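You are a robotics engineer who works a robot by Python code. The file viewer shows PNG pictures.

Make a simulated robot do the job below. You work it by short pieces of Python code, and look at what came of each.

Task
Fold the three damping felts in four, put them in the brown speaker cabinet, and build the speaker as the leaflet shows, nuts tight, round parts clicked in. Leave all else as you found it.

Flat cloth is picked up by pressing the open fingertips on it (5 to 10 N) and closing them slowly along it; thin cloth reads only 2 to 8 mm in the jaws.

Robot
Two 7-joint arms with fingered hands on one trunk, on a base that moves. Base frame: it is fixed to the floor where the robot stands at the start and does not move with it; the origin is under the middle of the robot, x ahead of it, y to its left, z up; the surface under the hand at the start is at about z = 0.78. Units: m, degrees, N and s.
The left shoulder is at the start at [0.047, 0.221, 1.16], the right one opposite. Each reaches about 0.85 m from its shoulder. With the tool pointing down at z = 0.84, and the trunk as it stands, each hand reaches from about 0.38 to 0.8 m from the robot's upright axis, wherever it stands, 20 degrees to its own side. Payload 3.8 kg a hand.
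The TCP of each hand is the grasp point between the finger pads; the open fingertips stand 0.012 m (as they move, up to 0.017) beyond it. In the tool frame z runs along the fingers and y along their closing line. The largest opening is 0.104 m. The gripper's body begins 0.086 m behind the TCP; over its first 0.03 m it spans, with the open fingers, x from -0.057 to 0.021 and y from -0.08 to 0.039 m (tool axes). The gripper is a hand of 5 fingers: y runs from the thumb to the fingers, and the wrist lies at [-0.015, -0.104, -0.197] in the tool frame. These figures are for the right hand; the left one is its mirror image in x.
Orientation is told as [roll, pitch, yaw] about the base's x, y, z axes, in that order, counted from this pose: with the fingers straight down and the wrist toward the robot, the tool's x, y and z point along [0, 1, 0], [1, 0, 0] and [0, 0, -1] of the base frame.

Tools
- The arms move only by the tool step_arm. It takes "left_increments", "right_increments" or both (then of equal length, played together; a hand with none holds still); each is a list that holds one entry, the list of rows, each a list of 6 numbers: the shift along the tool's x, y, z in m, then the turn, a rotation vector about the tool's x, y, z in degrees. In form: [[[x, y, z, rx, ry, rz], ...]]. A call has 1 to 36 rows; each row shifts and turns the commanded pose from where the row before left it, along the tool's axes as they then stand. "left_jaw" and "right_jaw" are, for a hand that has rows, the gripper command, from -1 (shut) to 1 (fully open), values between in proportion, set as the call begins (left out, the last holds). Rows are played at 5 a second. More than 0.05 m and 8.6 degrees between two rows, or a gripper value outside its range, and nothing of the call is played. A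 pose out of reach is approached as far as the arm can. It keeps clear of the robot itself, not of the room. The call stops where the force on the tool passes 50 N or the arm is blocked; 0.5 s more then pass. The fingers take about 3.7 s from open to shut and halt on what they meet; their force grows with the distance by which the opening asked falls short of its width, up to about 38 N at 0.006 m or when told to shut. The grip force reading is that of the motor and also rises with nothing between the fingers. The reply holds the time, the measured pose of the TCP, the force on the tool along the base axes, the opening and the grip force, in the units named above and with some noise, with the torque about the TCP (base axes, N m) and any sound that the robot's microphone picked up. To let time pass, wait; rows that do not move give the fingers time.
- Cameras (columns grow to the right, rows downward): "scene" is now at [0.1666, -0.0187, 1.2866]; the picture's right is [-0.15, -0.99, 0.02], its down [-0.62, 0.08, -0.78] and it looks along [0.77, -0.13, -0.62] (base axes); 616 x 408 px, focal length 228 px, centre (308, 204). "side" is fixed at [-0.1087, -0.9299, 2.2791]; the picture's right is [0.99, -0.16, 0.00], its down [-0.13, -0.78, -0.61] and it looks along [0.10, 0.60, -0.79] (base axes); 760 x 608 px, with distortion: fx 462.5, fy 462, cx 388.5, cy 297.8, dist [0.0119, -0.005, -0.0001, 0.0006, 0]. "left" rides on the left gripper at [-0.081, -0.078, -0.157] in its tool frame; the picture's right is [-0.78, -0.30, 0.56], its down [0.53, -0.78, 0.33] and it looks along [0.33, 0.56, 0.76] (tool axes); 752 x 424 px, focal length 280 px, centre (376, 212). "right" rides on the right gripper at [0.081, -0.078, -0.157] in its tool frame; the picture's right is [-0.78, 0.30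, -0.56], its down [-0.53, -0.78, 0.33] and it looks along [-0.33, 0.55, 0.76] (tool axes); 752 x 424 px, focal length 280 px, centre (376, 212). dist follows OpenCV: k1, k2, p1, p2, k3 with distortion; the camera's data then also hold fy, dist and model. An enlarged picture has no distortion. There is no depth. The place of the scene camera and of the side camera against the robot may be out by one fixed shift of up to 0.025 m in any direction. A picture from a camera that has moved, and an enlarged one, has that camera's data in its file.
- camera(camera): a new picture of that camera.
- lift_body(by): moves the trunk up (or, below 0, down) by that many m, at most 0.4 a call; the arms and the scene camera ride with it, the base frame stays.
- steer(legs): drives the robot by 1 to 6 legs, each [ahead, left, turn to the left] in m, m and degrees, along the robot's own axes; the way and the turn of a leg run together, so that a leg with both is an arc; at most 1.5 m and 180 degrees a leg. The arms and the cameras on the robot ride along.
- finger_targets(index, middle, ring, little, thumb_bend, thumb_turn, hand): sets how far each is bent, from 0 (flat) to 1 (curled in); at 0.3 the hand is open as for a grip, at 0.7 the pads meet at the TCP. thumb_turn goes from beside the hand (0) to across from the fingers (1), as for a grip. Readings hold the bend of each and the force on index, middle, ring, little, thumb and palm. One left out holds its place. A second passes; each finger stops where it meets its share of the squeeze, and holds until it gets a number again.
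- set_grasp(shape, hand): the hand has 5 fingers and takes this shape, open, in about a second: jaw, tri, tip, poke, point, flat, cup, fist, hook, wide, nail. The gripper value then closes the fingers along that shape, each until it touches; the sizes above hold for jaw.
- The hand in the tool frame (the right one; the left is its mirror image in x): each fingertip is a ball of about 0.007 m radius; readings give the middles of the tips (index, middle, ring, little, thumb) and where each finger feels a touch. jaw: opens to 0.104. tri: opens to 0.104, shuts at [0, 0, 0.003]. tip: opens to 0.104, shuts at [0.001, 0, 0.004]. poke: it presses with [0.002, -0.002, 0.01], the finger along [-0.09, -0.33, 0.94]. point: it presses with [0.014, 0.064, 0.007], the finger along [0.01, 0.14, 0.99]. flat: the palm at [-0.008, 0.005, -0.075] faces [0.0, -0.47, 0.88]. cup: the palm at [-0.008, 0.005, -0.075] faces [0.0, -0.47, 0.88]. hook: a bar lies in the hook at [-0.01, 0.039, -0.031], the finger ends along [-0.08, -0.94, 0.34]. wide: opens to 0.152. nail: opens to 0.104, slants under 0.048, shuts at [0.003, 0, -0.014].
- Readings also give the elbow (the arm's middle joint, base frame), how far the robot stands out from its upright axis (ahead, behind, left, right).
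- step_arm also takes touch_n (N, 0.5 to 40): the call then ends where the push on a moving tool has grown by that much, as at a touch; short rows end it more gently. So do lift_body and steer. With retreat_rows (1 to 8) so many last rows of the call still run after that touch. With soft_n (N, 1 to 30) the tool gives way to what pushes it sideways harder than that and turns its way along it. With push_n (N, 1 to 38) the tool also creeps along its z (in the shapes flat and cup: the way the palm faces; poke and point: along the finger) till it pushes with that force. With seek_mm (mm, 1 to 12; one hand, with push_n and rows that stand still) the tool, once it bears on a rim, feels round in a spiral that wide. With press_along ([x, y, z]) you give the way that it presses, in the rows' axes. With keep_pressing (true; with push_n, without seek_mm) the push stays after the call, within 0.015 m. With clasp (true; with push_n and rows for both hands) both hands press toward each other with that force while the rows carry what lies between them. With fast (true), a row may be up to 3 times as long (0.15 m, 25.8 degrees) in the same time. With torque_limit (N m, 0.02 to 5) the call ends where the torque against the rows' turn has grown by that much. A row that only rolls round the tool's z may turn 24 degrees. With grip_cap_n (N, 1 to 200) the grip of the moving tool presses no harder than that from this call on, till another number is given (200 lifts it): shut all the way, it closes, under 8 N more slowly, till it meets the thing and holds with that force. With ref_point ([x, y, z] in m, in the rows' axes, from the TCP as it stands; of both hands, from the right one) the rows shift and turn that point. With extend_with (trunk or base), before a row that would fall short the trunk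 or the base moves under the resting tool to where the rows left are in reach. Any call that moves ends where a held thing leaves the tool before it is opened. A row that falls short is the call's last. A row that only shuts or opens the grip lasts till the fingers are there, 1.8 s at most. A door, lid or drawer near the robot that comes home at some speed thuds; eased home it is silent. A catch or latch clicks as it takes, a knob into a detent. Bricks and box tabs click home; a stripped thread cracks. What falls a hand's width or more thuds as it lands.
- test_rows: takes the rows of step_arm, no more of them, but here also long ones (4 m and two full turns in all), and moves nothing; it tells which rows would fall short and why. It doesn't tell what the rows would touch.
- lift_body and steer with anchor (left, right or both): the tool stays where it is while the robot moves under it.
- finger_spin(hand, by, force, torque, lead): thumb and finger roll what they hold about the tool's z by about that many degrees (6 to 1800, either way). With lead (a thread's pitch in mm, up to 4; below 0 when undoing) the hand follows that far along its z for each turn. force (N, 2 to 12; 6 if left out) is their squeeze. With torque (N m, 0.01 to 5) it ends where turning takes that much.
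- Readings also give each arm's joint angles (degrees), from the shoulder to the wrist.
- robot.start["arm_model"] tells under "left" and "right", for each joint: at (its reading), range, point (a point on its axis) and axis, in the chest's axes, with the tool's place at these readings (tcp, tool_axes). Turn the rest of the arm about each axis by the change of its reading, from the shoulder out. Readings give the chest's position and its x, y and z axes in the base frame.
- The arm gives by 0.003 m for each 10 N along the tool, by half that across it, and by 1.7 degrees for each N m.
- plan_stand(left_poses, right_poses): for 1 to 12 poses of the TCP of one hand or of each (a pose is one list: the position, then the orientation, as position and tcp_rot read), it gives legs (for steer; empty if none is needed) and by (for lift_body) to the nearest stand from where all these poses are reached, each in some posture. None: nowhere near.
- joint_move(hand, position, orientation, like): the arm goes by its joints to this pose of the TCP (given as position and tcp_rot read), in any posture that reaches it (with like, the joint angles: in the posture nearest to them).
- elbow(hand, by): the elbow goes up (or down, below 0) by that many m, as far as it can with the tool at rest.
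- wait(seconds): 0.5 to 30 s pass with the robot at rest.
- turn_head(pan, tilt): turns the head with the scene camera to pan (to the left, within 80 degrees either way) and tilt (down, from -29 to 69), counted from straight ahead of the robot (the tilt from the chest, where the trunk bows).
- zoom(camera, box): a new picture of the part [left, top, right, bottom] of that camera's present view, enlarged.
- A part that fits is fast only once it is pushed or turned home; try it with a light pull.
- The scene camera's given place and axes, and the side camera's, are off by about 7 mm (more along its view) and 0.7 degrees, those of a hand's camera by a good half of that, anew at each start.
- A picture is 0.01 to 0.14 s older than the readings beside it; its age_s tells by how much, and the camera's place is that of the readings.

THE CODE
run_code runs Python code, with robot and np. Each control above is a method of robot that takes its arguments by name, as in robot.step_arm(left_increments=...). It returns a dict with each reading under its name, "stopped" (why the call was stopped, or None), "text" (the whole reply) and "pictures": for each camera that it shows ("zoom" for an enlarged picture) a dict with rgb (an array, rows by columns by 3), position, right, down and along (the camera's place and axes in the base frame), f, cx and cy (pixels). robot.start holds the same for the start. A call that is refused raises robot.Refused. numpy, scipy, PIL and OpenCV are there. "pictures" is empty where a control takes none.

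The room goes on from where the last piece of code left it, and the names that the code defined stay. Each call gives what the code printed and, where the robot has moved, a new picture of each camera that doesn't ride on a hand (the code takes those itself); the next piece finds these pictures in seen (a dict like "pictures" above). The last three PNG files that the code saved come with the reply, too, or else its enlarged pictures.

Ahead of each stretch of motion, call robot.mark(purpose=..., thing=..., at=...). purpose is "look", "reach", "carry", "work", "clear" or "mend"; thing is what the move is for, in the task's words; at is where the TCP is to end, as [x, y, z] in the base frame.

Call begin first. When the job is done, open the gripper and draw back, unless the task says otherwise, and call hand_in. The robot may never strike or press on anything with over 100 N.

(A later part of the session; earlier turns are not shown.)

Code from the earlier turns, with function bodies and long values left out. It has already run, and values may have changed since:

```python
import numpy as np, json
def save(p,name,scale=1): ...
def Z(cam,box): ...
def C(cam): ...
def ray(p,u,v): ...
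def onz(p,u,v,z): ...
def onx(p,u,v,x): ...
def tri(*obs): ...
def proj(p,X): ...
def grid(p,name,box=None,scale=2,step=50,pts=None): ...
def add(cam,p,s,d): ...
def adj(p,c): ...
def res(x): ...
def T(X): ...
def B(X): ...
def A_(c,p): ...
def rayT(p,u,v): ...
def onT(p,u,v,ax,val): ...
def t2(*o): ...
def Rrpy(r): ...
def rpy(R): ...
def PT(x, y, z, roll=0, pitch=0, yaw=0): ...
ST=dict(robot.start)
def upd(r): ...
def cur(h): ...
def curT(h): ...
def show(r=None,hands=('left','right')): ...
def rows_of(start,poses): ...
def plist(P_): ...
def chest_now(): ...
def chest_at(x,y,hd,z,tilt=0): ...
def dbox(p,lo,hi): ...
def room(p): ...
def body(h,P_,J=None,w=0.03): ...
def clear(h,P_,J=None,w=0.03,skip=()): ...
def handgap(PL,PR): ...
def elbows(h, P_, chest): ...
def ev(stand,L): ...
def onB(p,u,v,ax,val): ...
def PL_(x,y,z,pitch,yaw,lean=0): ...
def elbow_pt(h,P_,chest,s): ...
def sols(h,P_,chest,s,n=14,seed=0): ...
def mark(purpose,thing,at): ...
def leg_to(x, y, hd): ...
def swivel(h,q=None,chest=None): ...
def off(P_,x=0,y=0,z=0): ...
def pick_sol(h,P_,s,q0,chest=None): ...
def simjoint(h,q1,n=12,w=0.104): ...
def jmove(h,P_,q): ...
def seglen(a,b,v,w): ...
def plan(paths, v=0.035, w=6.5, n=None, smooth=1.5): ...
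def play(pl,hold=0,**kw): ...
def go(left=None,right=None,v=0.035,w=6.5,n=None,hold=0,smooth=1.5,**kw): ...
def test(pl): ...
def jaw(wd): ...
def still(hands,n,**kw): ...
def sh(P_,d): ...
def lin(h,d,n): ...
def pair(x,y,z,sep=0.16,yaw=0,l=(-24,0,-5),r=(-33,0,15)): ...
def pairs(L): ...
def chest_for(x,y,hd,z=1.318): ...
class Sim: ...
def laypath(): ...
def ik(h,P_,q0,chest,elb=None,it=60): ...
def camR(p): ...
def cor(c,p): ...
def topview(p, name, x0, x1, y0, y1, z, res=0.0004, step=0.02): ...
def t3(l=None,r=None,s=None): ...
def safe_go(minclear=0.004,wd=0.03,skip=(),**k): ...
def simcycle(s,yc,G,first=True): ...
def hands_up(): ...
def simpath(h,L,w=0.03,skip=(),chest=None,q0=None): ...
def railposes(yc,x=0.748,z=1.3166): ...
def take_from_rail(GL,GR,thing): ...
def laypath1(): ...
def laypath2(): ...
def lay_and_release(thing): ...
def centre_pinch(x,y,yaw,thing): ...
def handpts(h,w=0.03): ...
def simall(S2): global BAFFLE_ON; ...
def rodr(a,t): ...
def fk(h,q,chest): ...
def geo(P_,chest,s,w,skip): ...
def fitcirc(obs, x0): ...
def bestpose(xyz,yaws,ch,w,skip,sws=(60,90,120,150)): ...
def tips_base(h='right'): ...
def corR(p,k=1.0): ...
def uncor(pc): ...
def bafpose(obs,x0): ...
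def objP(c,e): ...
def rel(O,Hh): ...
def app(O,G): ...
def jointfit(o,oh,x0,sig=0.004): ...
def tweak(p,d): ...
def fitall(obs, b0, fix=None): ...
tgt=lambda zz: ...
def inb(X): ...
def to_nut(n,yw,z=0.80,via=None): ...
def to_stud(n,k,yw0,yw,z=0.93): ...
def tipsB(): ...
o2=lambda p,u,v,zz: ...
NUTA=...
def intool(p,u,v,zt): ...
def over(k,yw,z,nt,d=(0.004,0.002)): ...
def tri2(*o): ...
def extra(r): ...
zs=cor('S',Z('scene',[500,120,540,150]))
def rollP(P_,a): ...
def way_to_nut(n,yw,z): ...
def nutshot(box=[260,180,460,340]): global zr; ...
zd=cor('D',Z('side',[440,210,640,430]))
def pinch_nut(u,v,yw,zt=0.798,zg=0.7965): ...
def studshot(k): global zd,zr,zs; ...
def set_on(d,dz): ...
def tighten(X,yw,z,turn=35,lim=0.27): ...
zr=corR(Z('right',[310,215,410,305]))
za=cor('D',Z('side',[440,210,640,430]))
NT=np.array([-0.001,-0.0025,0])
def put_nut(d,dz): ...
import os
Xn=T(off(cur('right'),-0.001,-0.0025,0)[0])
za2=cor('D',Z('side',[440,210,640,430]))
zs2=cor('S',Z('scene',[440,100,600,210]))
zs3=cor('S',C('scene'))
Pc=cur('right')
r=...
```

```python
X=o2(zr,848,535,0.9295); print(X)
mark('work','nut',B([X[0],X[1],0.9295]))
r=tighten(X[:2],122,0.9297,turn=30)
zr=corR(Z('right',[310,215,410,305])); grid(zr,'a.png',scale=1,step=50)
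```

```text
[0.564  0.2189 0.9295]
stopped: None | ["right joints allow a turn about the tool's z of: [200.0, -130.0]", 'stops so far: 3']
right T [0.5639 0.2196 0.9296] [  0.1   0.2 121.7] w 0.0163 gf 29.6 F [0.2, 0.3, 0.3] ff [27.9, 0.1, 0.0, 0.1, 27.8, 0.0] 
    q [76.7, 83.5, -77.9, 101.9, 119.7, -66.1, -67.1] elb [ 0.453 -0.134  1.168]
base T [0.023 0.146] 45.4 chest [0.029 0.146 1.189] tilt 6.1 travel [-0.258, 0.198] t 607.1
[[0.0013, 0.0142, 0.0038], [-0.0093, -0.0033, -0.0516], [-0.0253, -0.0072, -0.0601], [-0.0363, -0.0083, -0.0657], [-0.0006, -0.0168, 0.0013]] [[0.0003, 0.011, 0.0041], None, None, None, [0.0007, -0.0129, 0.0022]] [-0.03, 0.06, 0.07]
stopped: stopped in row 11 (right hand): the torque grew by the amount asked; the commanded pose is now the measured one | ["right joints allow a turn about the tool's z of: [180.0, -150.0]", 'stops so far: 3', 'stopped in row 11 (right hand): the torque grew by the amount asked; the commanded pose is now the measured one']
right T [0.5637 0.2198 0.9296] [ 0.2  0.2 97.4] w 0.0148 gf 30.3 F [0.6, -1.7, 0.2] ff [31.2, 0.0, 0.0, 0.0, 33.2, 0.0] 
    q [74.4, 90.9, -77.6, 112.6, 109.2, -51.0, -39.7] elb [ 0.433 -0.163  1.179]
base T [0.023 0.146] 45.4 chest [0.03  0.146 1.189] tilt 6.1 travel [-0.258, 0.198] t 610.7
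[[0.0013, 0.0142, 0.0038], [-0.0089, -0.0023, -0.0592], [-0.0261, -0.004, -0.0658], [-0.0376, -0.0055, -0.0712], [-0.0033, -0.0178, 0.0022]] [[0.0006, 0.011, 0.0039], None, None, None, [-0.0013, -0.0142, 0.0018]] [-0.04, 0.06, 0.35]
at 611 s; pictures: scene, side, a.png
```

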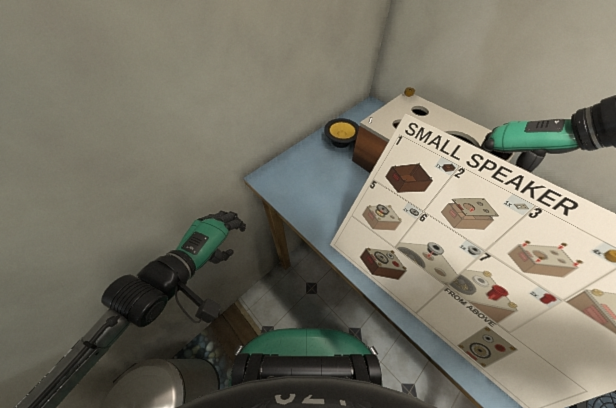

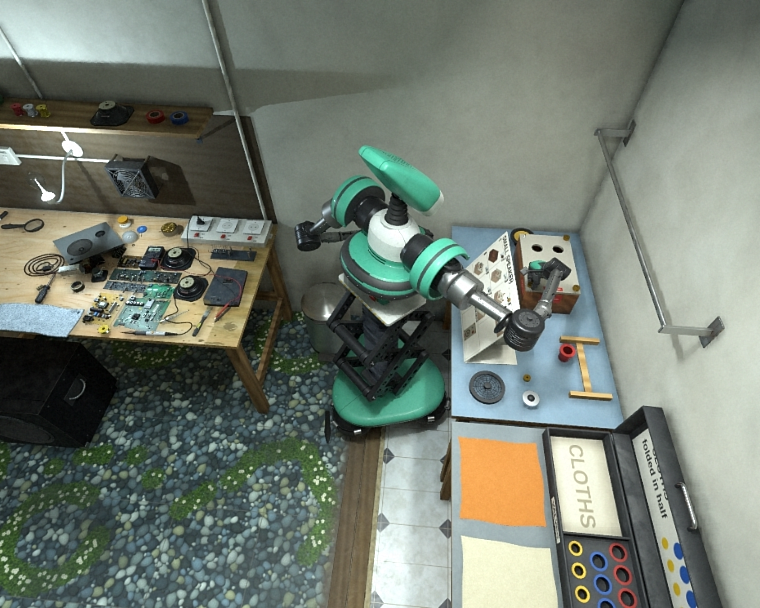

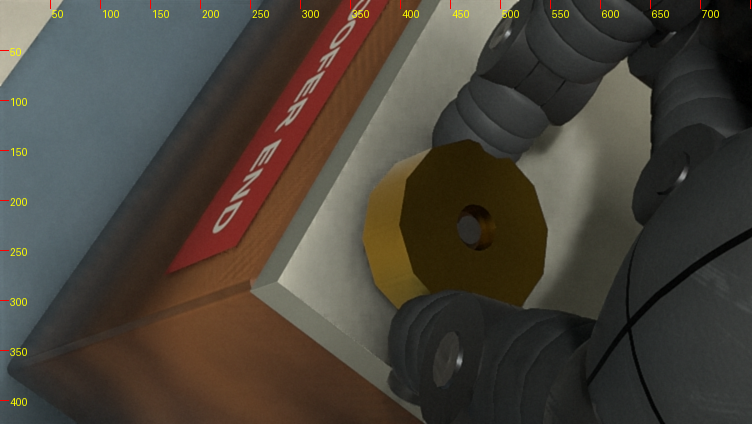

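```python
Pc=cur('right'); x,y=NUTA['D']
WD=[sh(Pc,[0.002,0,0.024]),PT(0.59,0.14,0.985,0,0,97),PT(0.595,-0.02,0.97,0,0,88),PT(0.565,-0.10,0.91,0,0,75),PT(x,y,0.865,0,0,70),PT(x,y,0.832,0,0,70)]
def way_nl(x,y): return [PT(x+0.003,y,0.86,0,0,70),PT(0.585,-0.09,0.92,0,0,72),PT(0.625,0.03,0.985,0,0,78),PT(0.615,0.25,0.995,0,0,82),PT(0.575,0.44,0.985,0,0,85),over('nl',85,0.972,NT,(0.007,0.005)),over('nl',85,0.957,NT,(0.007,0.005))]
with Sim() as s:
    s.go('toD',{'right':WD},w=0.04,skip=('table','cab'))
    s.go('down',{'right':[PT(x,y,0.7975,0,0,70)]},w=0.04,skip=('table',))
    s.go('to nl',{'right':way_nl(x,y)},w=0.03,skip=('table',))
mark('clear','nut',WD[0][0])
r=still(['right'],1,right_jaw=jaw(0.04),grip_cap_n=12)
mark('reach','nut',B([x,y,0.7975]))
r=safe_go(right=WD,v=0.035,wd=0.04,skip=('table','cab'),minclear=0.02); show(r,('right',)); print(swivel('right'))
nutshot()
za=cor('D',Z('side',[440,210,640,430])); save(za,'b.png',2)
```

```text
toD r (0.03, 'leaf', 19) row 0 / 15 err 0.0 [  99  139 -116  108  118  -50  -73] (101.1, 0.414, -0.17)
   down r (0.06, 'leaf', 19) row 0 / 3 err 0.0001 [ 105  138 -122  104  116  -49  -75] (100.2, 0.428, -0.267)
   to nl r (0.044, 'leaf', 19) row 5 / 23 err 0.0001 [ 95  45 -92  83  89 -50  -1] (91.0, 0.503, 0.054)
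stopped: None | ["right joints allow a turn about the tool's z of: [70.0, -140.0]", 'stops so far: 3']
right T [ 0.5486 -0.1054  0.8313] [ 0.1 -0.1 70.3] w 0.041 gf 0.1 F [0.3, 0.2, 0.2] ff [0.0, 0.0, 0.0, 0.0, 0.0, 0.1] 
    q [85.5, 133.0, -113.1, 107.1, 132.1, -42.3, -81.1] elb [ 0.248 -0.266  1.203]
base T [0.023 0.146] 45.4 chest [0.029 0.146 1.189] tilt 6.1 travel [-0.258, 0.198] t 615.7
(114.1, 0.417)
at 616 s; pictures: scene, side, a.png, b.png
```

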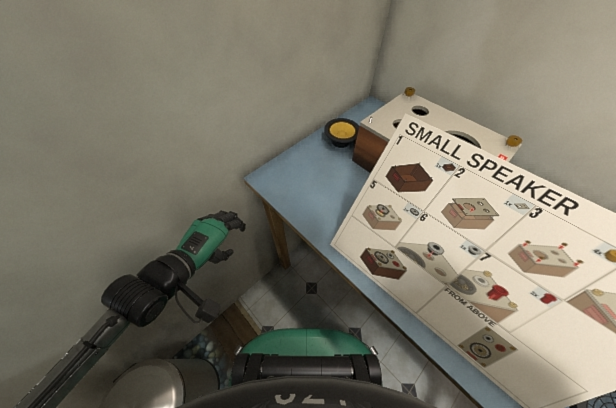

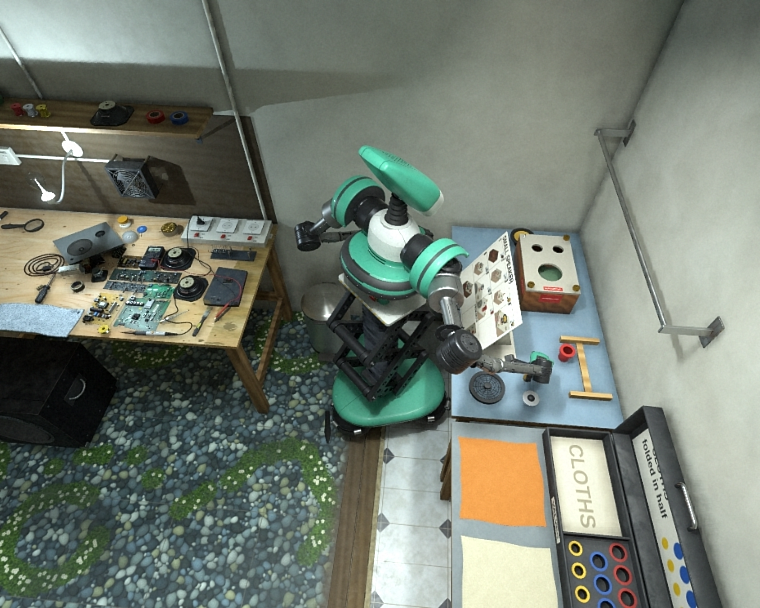

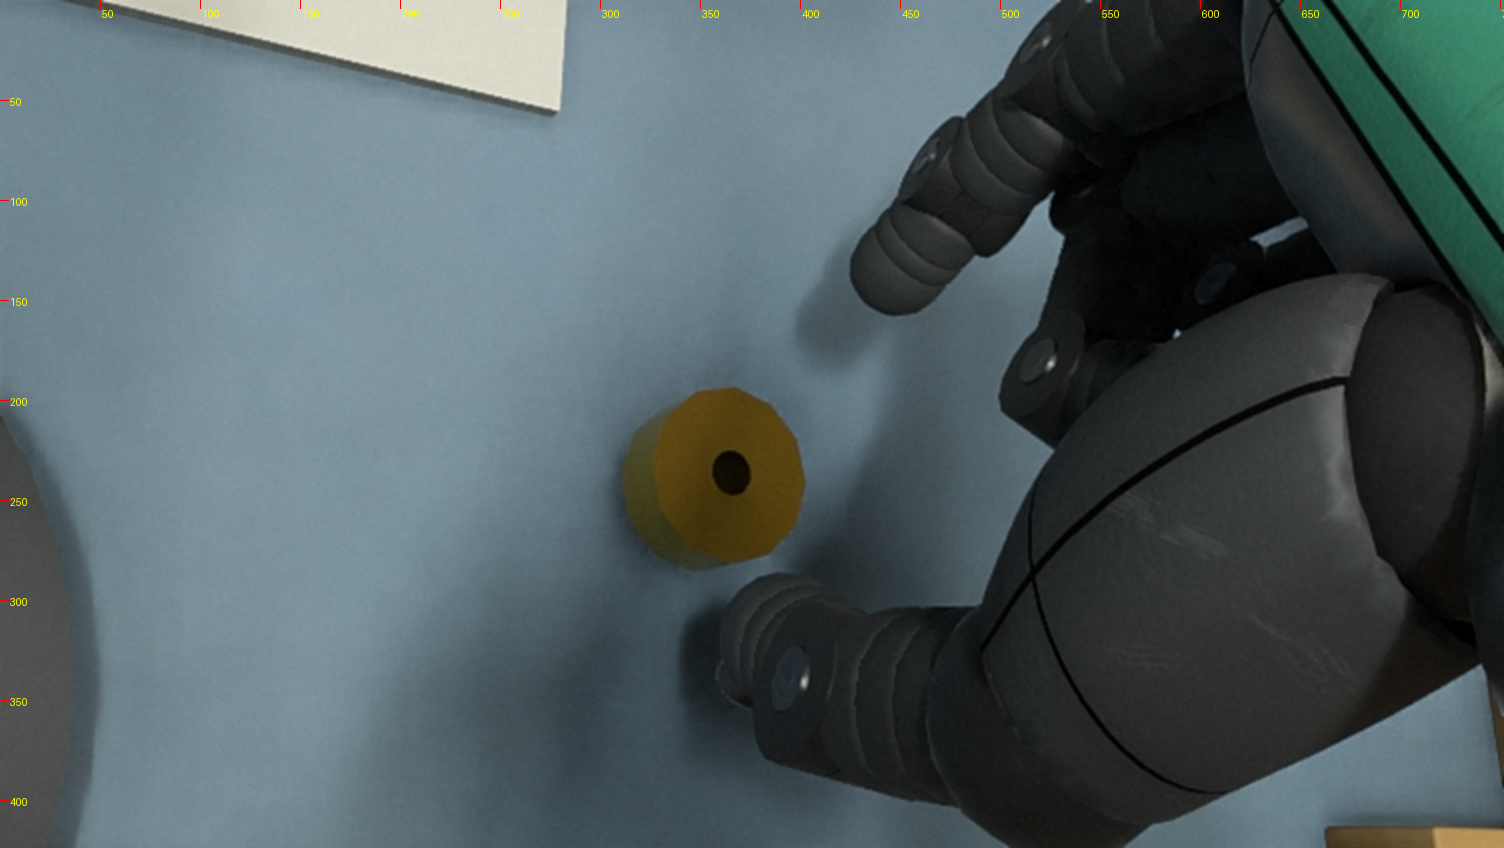

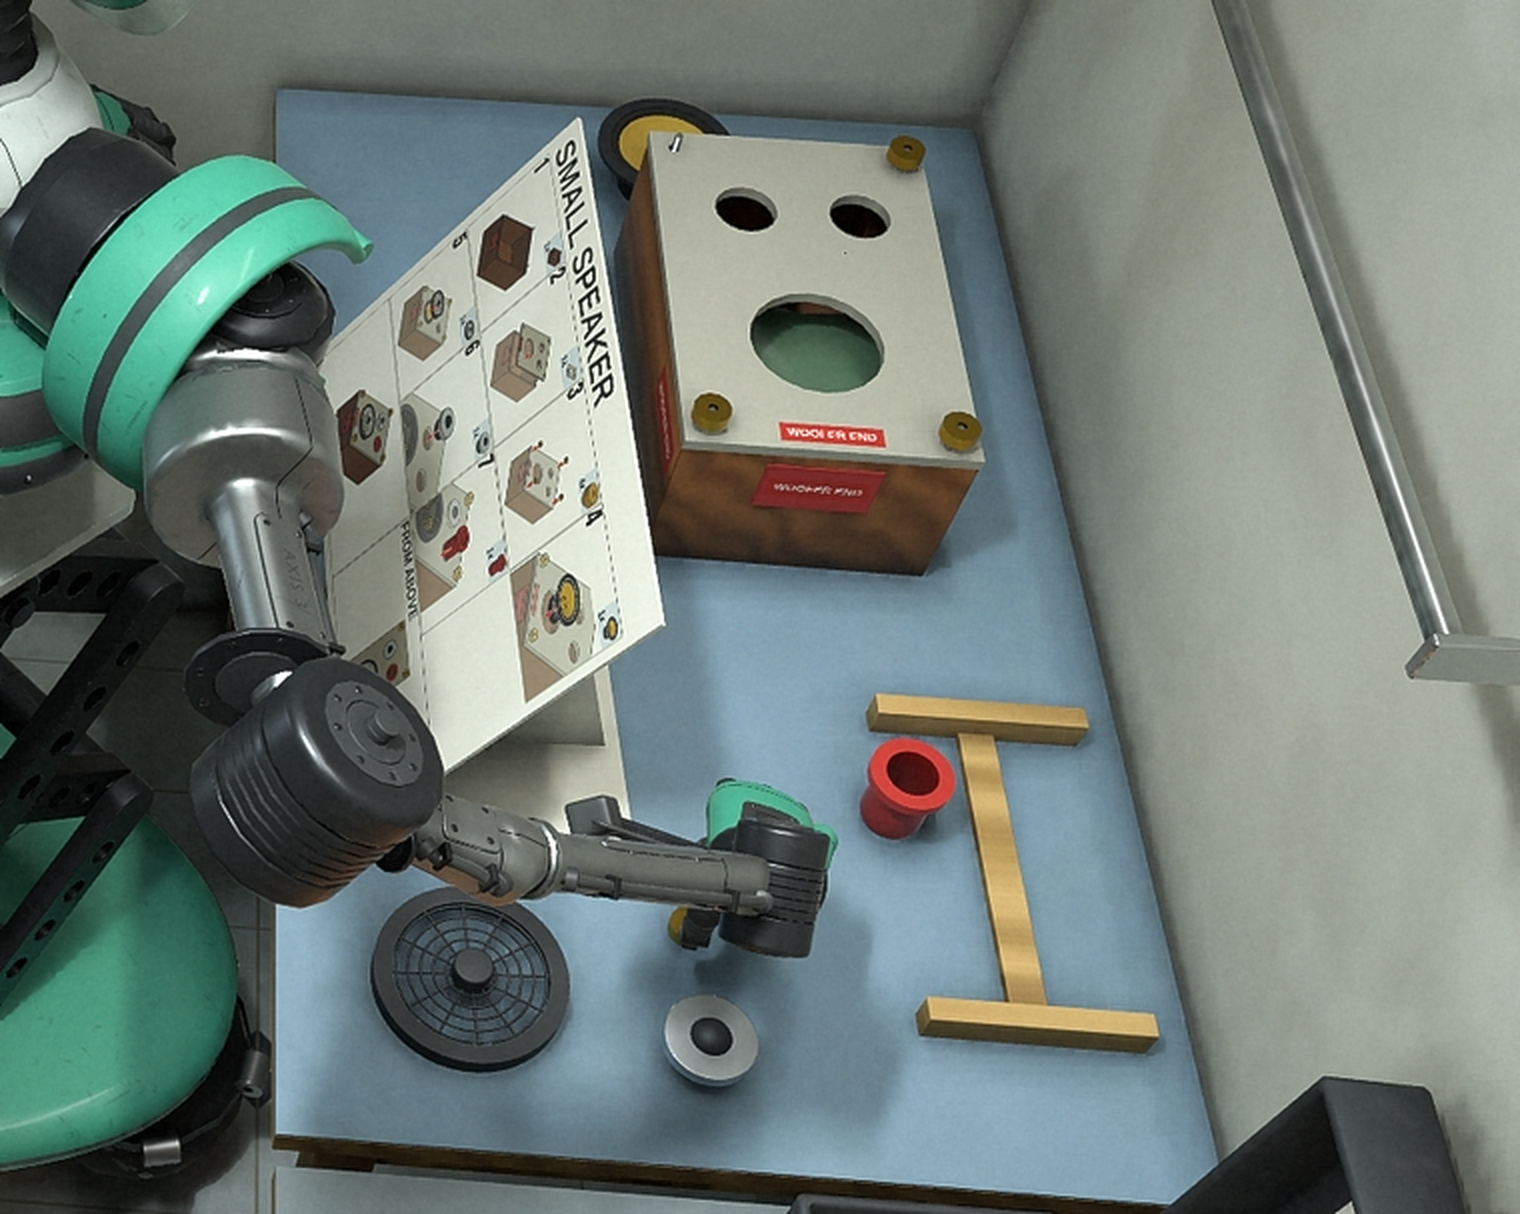

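```python
zr2=pinch_nut(731,472,70,zt=0.799,zg=0.7975)
assert ST['right_width']>0.012
NT=np.array([-0.001,-0.0025,0]); c=curT('right'); x,y=c[:2]
print('stud nl by side',o2(za,674,149,0.9225))
mark('carry','nut',over('nl',85,0.935,NT)[0])
r=safe_go(right=way_nl(x,y),v=0.035,wd=0.03,skip=('table',),minclear=0.02)
show(r,('right',)); print(swivel('right'))
studshot('nl')
```

```text
stopped: None | ["right joints allow a turn about the tool's z of: [70.0, -140.0]", 'stops so far: 3']
right T [ 0.549  -0.104   0.7975] [ 0.1 -0.1 69.8] w 0.041 gf 0.0 F [0.3, 0.2, 0.1] ff [0.0, 0.1, 0.1, 0.0, 0.1, 0.0] 
    q [89.1, 130.0, -119.8, 103.9, 132.6, -39.1, -83.8] elb [ 0.26  -0.264  1.188]
base T [0.023 0.146] 45.4 chest [0.029 0.146 1.189] tilt 6.1 travel [-0.258, 0.198] t 617.6
stopped: None | ["right joints allow a turn about the tool's z of: [70.0, -140.0]", 'stops so far: 3']
right T [ 0.5491 -0.1042  0.7976] [ 0.1 -0.1 69.8] w 0.0224 gf 10.0 F [0.3, 0.2, 0.0] ff [8.6, 0.1, 0.1, 0.2, 8.6, 0.1] 
    q [89.0, 130.1, -119.8, 103.9, 132.6, -39.0, -83.8] elb [ 0.26  -0.264  1.188]
base T [0.023 0.146] 45.4 chest [0.029 0.146 1.189] tilt 6.1 travel [-0.258, 0.198] t 619.3
[[0.0003, 0.0159, 0.0041], [-0.0086, -0.004, -0.0529], [-0.0243, -0.0066, -0.0613], [-0.0346, -0.0081, -0.0673], [-0.0007, -0.0185, 0.0023]] [[0.0018, 0.0104, 0.0044], None, None, None, [-0.0018, -0.0142, 0.0018]]
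stud nl by side [0.561  0.4724 0.9225]
stopped: None | ["right joints allow a turn about the tool's z of: [140.0, -60.0]", 'stops so far: 3']
right T [0.5653 0.4834 0.9547] [-0.3  0.3 84.9] w 0.0217 gf 10.1 F [0.3, 0.3, -0.4] ff [8.7, 0.1, 0.1, 0.0, 8.7, 0.0] 
    q [78.9, 42.0, -69.7, 82.2, 77.2, -60.2, -2.8] elb [0.492 0.065 1.122]
base T [0.023 0.146] 45.4 chest [0.03  0.146 1.188] tilt 6.1 travel [-0.258, 0.198] t 624.4
(74.6, 0.507)
at 624 s; pictures: scene, side, a.png, b.png, c.png
```

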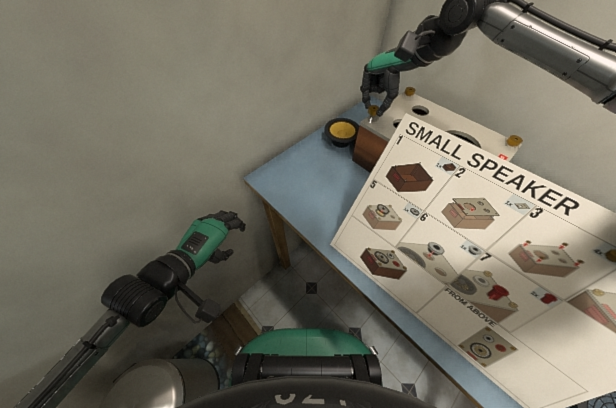

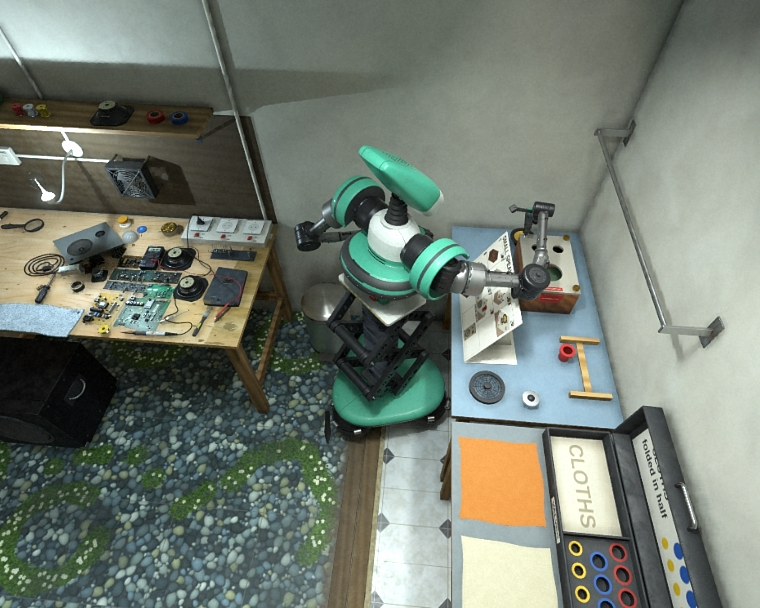

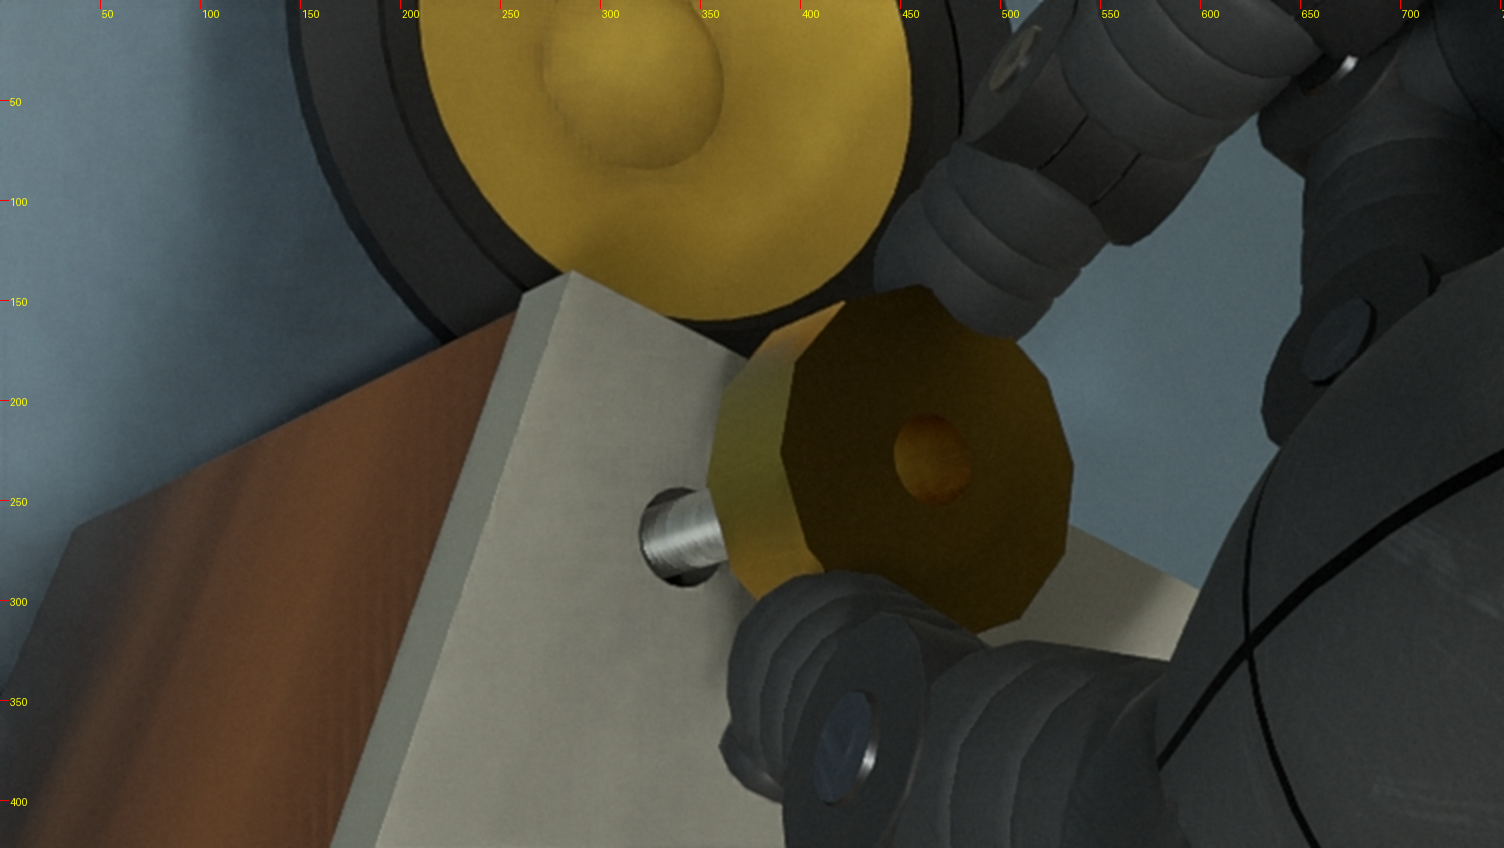

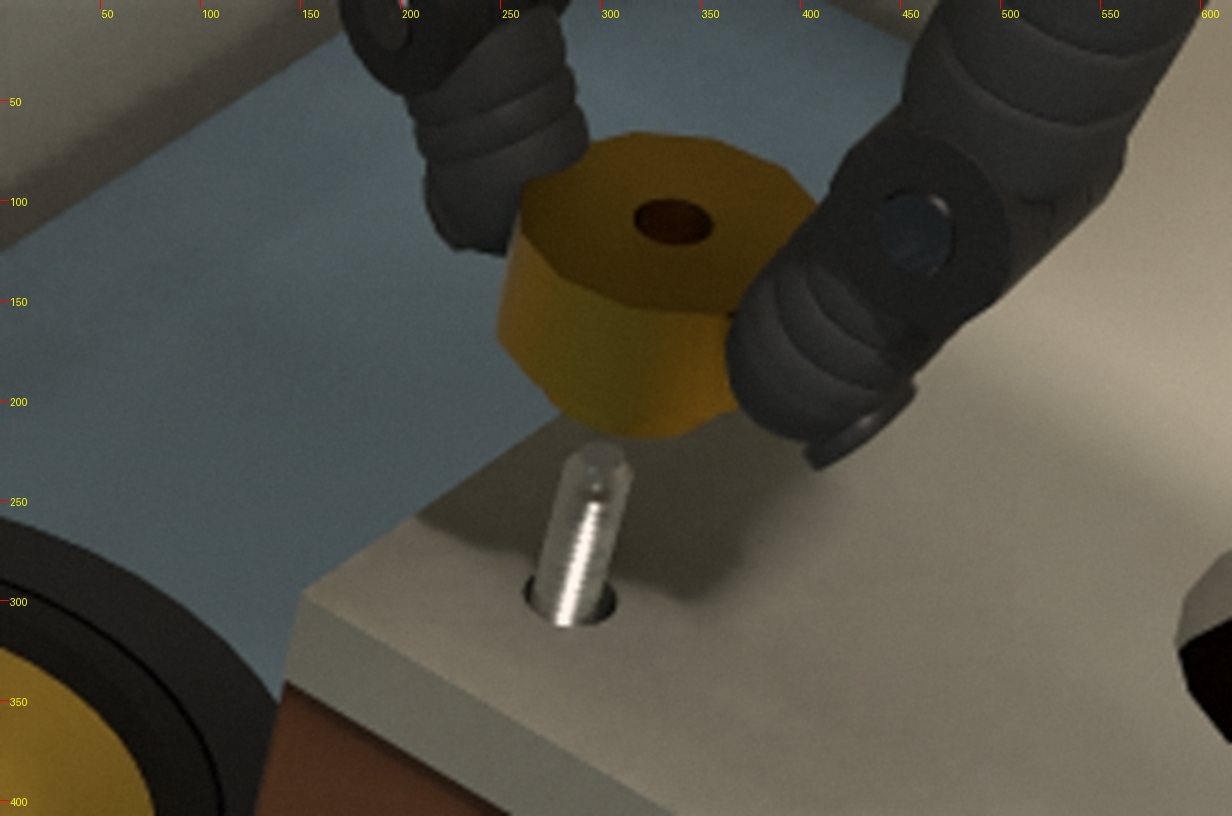

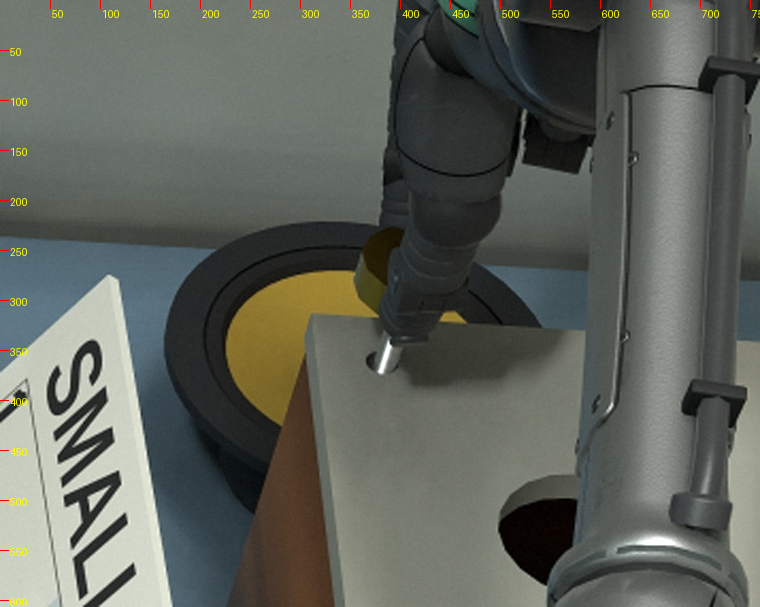

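```python
c0=curT('right')
nut,e1=t2((zr,932,458),(zs,673,221)); bas,e3=t2((zr,682,533),(zs,570,605)); print(nut,bas,bas-nut,e1,e3)
for zb in (0.912,0.9135,0.915):
    nh=o2(zr,932,458,c0[2]-0.0005); bh=o2(zr,682,533,zb); h=c0[2]-0.0005-zb
    ns=o2(zs,673,221,0.9225+h); bs=o2(zs,570,605,0.9225); print(zb,(bh-nh)[:2].round(4),(bs-ns)[:2].round(4))
r=upd(robot.elbow(hand='right',by=0.07)); show(r,('right',)); print(swivel('right'),curT('right')-c0)
studshot('nl'); os.remove('c.png')
```

```text
[0.5656 0.4795 0.9536] [0.5671 0.4808 0.9139] [ 0.0015  0.0013 -0.0397] [0.0017 0.0017] [0.0022 0.0022]
0.912 [0.0026 0.0027] [0.0066 0.0034]
0.9135 [0.0019 0.0021] [0.0045 0.0023]
0.915 [0.0011 0.0016] [0.0024 0.0012]
stopped: None | ['stops so far: 3']
right T [0.5659 0.4836 0.9561] [-0.4  0.2 84.8] w 0.0217 gf 9.9 F [0.4, 0.3, -0.3] ff [8.6, 0.0, 0.0, 0.1, 8.6, 0.1] 
    q [99.2, 43.5, -99.3, 82.3, 93.3, -46.7, -1.3] elb [0.498 0.063 1.19 ]
base T [0.023 0.146] 45.4 chest [0.03  0.146 1.188] tilt 6.1 travel [-0.258, 0.198] t 625.5
(96.3, 0.506) [ 0.0006  0.0001  0.0014 -0.1    -0.1    -0.1   ]
at 626 s; pictures: scene, side, a.png, b.png
```

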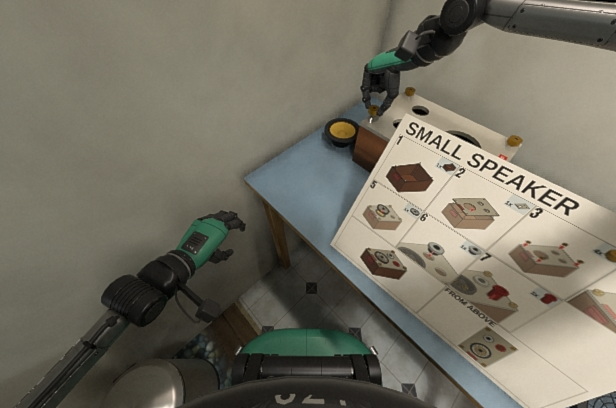

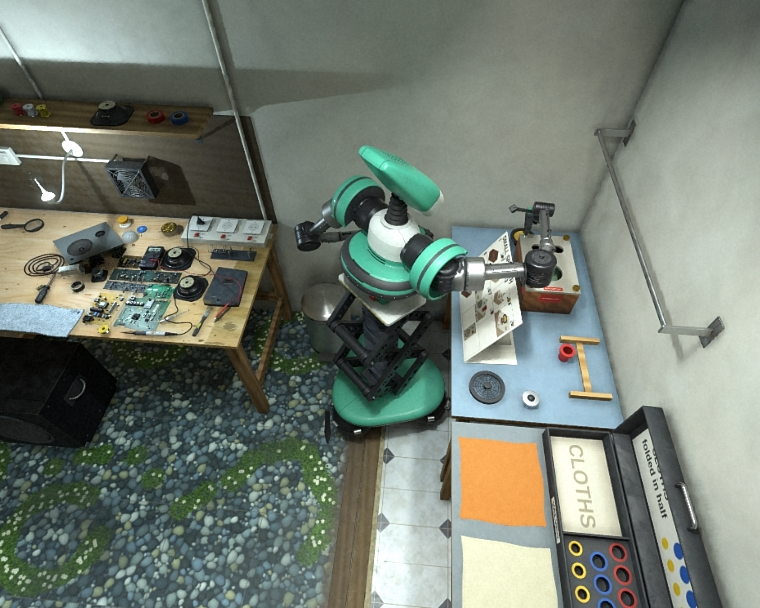

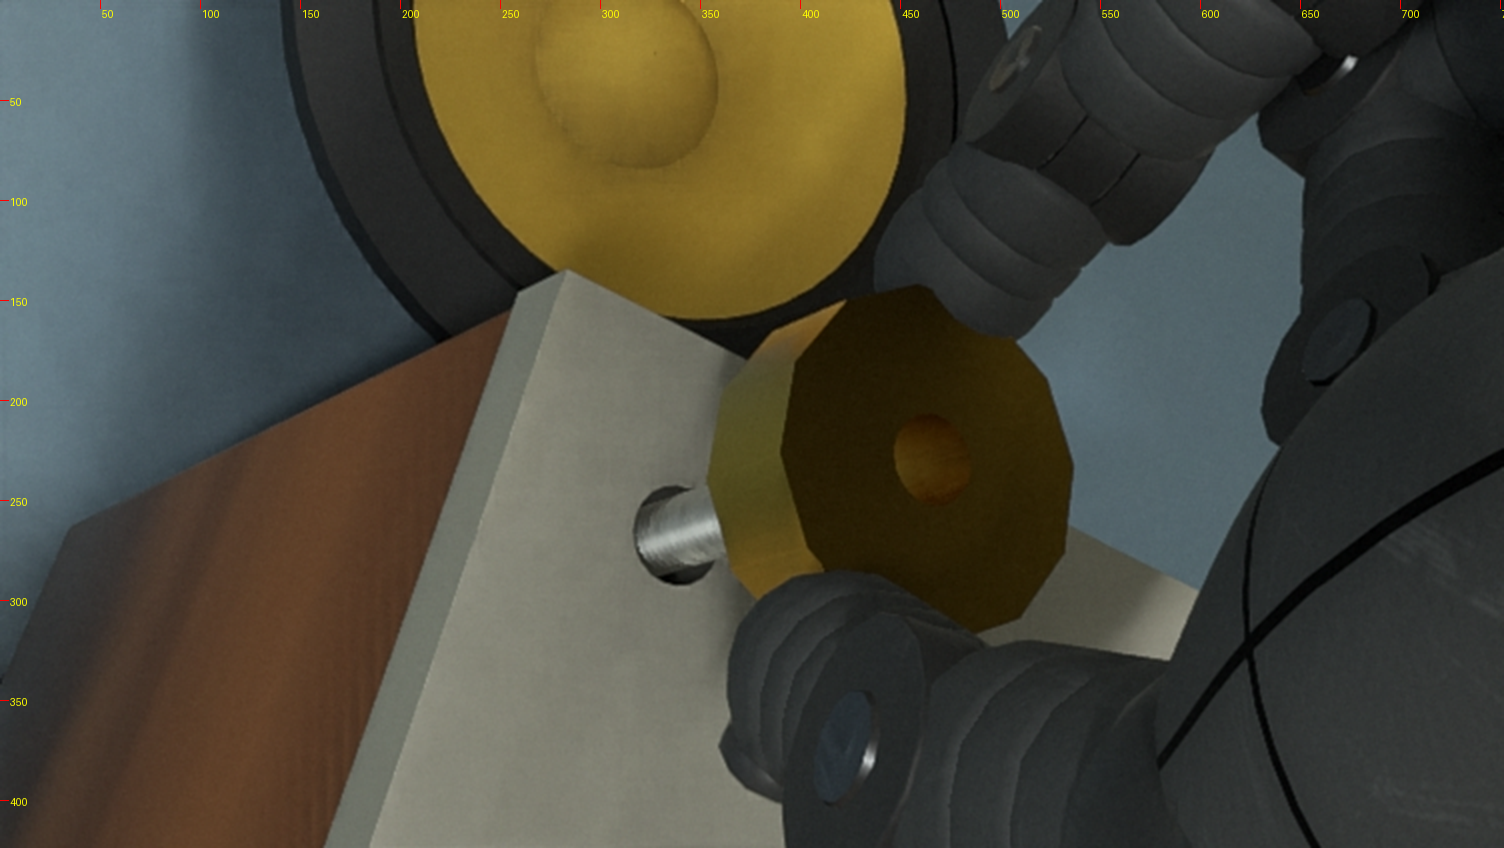

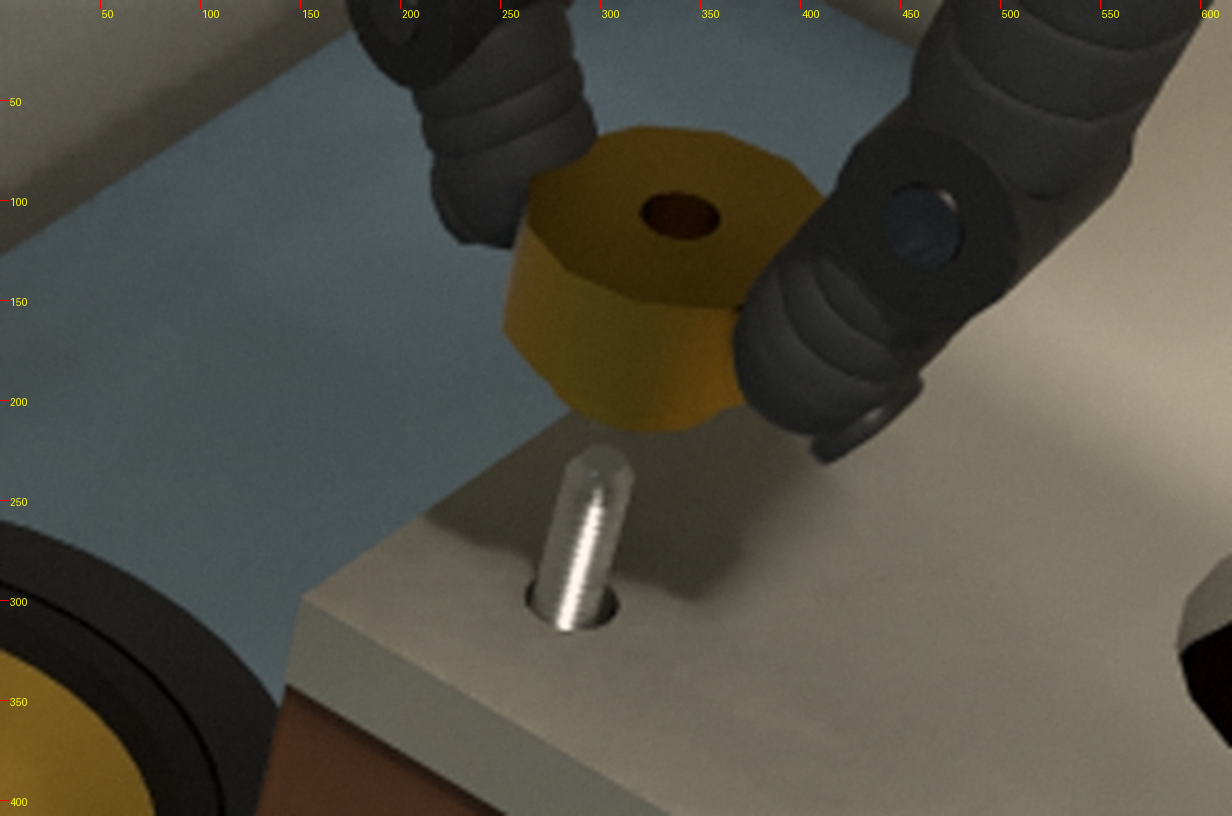

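```python
nut,e1=t2((zr,932,458),(zs,680,215)); bas,e3=t2((zr,677,531),(zs,571,609)); d=bas-nut; print(d)
z0=curT('right')[2]
r=set_on(d+[0.0003,0.0002,0],-d[2]-0.018)
studshot('nl'); os.remove('c.png')
```

```text
[ 0.0016  0.0017 -0.0409]
stopped: stopped in row 12 (right hand): the force on the tool changed by as much as was asked; the commanded pose now lies on the row's line, as far along as the tool got | ["right joints allow a turn about the tool's z of: [140.0, -60.0]", 'stops so far: 3', "stopped in row 12 (right hand): the force on the tool changed by as much as was asked; the commanded pose now lies on the row's line, as far along as the tool got"]
right T [0.5679 0.4853 0.9352] [ 0.2 -0.1 84.8] w 0.0217 gf 10.1 F [0.3, 0.8, -0.7] ff [8.8, 0.1, 0.0, 0.0, 8.3, 0.0] 
    q [96.5, 43.0, -98.8, 80.8, 93.0, -44.8, -2.5] elb [0.498 0.066 1.179]
base T [0.023 0.146] 45.4 chest [0.03  0.146 1.188] tilt 6.1 travel [-0.258, 0.199] t 628.5
went down 0.02089999999999992 expected 0.022949350763502702
at 628 s; pictures: scene, side, a.png, b.png
```

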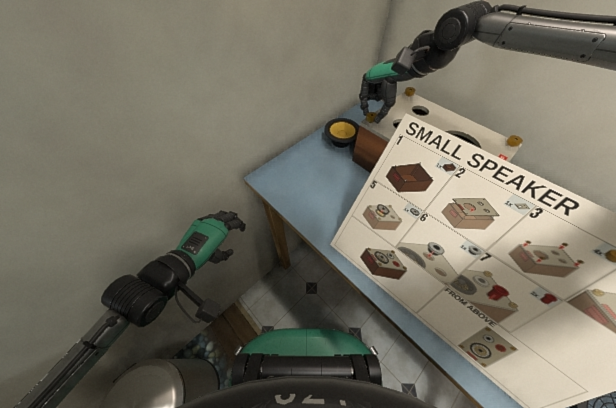

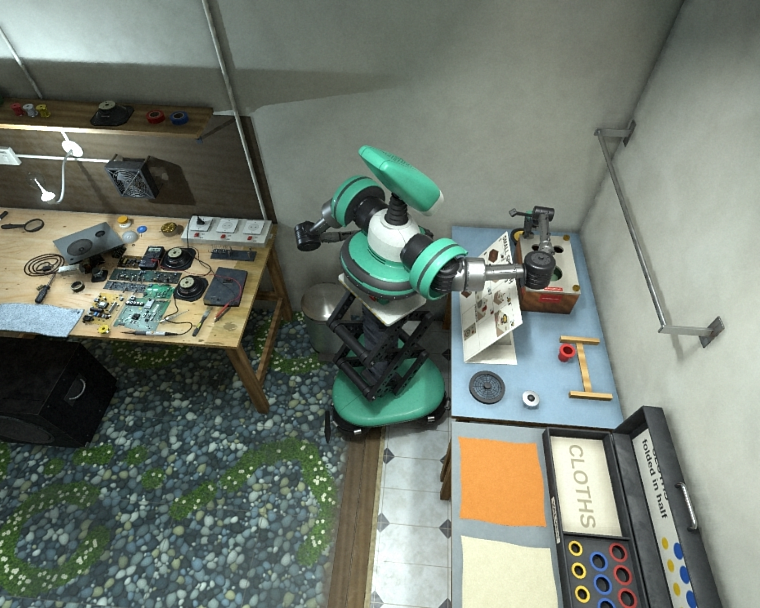

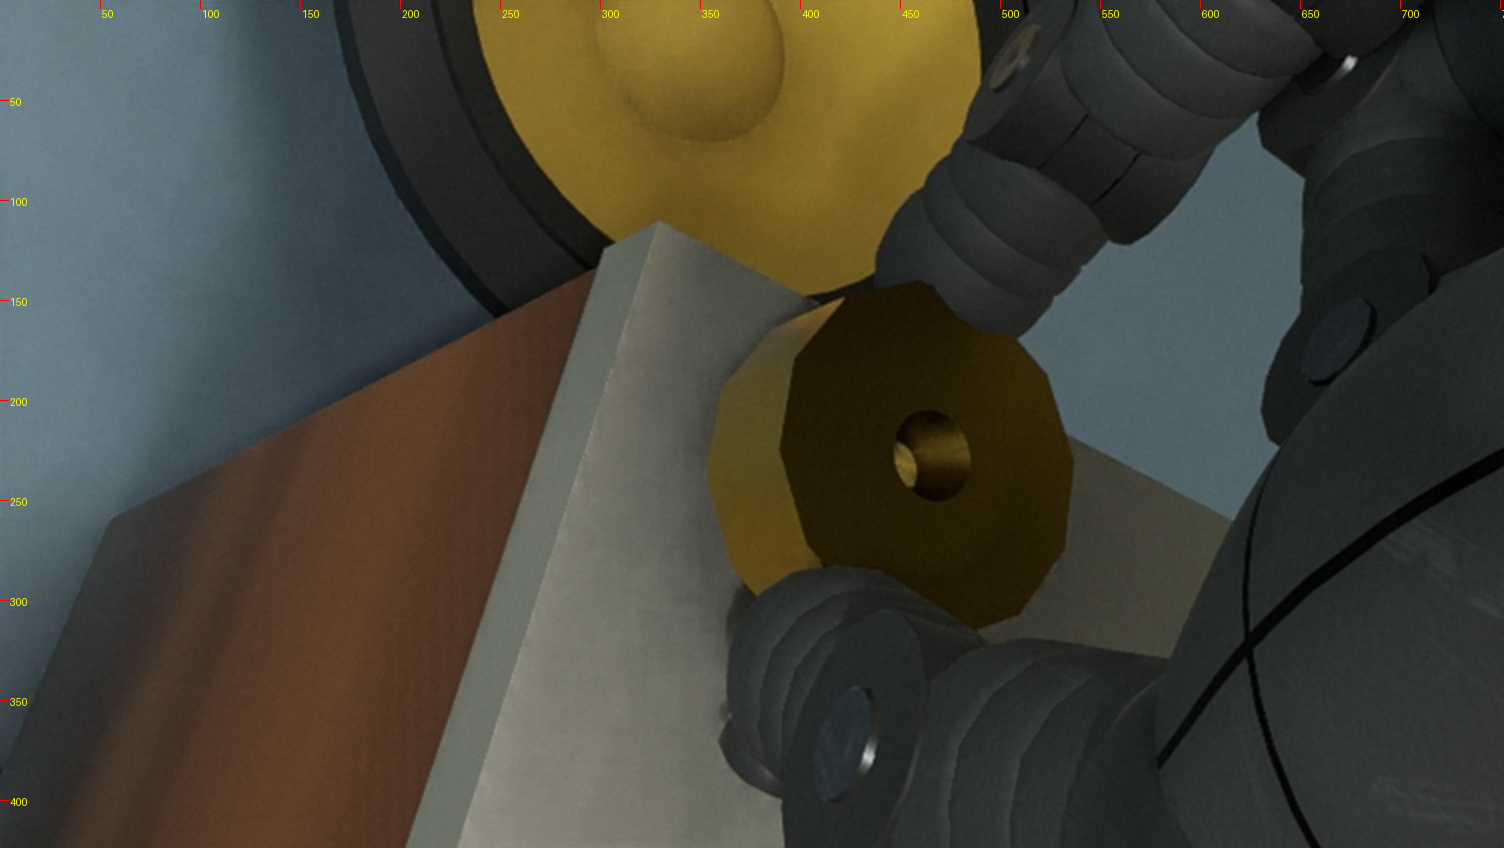

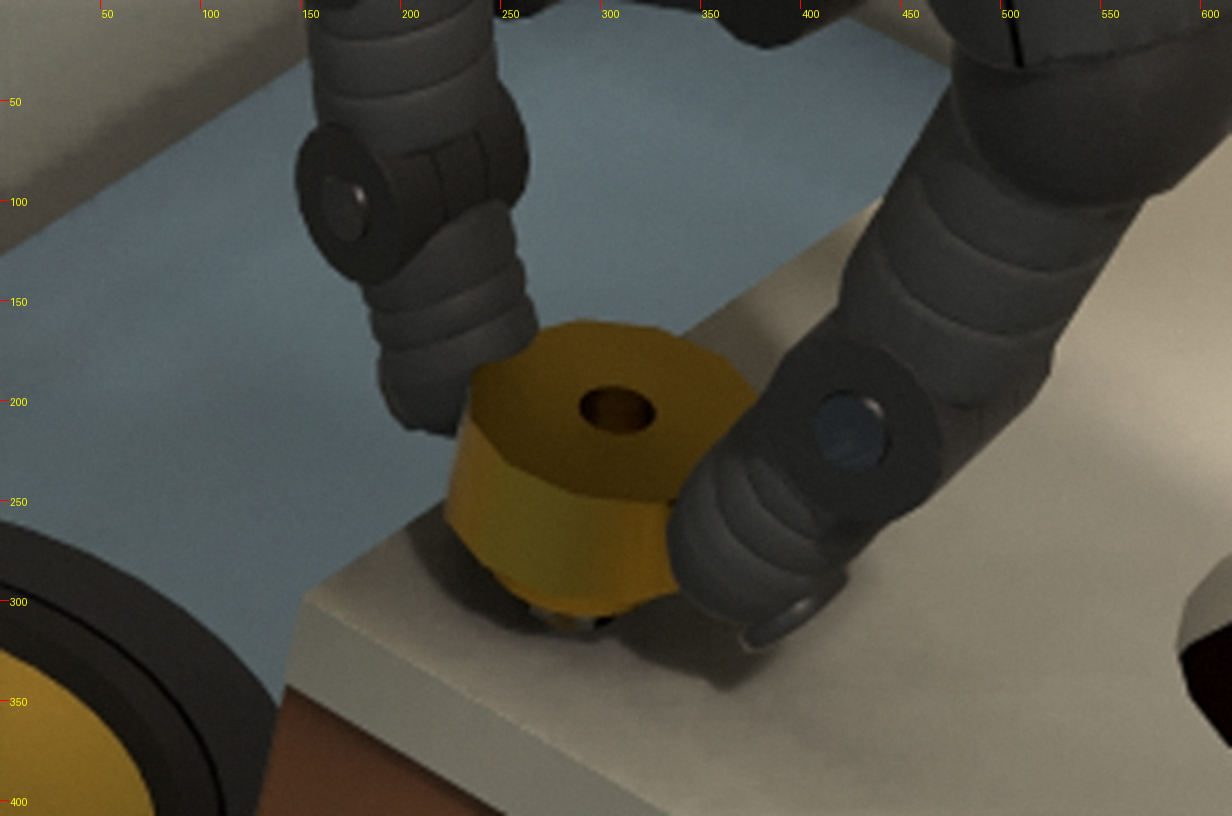

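```python
mark('work','nut',cur('right')[0]+[0,0,-0.003])
Xn=T(off(cur('right'),0,-0.002,0)[0]); print(Xn)
r=upd(robot.finger_spin(hand='right',by=1150,force=7,torque=0.1,lead=1.0)); show(r,('right',)); extra(r); print(ST['right_fingertips'],ST['right_wrist_torque'],swivel('right'))
studshot('nl'); os.remove('c.png')
```

```text
[0.5677 0.4833 0.9352]
stopped: the twist at the wrist rose to the torque asked for | ['stops so far: 3', 'fingers rolled: 958.0', 'strokes: 23', 'stopped: the twist at the wrist rose to the torque asked for']
right T [0.5669 0.4858 0.9328] [ 0.6  0.5 26.4] w 0.0293 gf 0.0 F [0.3, 0.5, 0.1] ff [0.0, 0.1, 0.0, 0.0, 0.1, 0.0] 
    q [98.0, 35.0, -101.1, 87.7, 55.3, -70.7, 80.9] elb [0.489 0.105 1.185]
base T [0.023 0.146] 45.4 chest [0.03  0.146 1.188] tilt 6.1 travel [-0.258, 0.199] t 685.5
['stops so far: 3', 'fingers rolled: 958.0', 'strokes: 23', 'stopped: the twist at the wrist rose to the torque asked for']
[[0.0007, 0.0213, 0.0041], [-0.0091, -0.0026, -0.0518], [-0.025, -0.0057, -0.06], [-0.037, -0.0083, -0.0663], [-0.0008, -0.0221, 0.0028]] [-0.09, 0.05, -0.01] (97.5, 0.489)
at 686 s; pictures: scene, side, a.png, b.png
```

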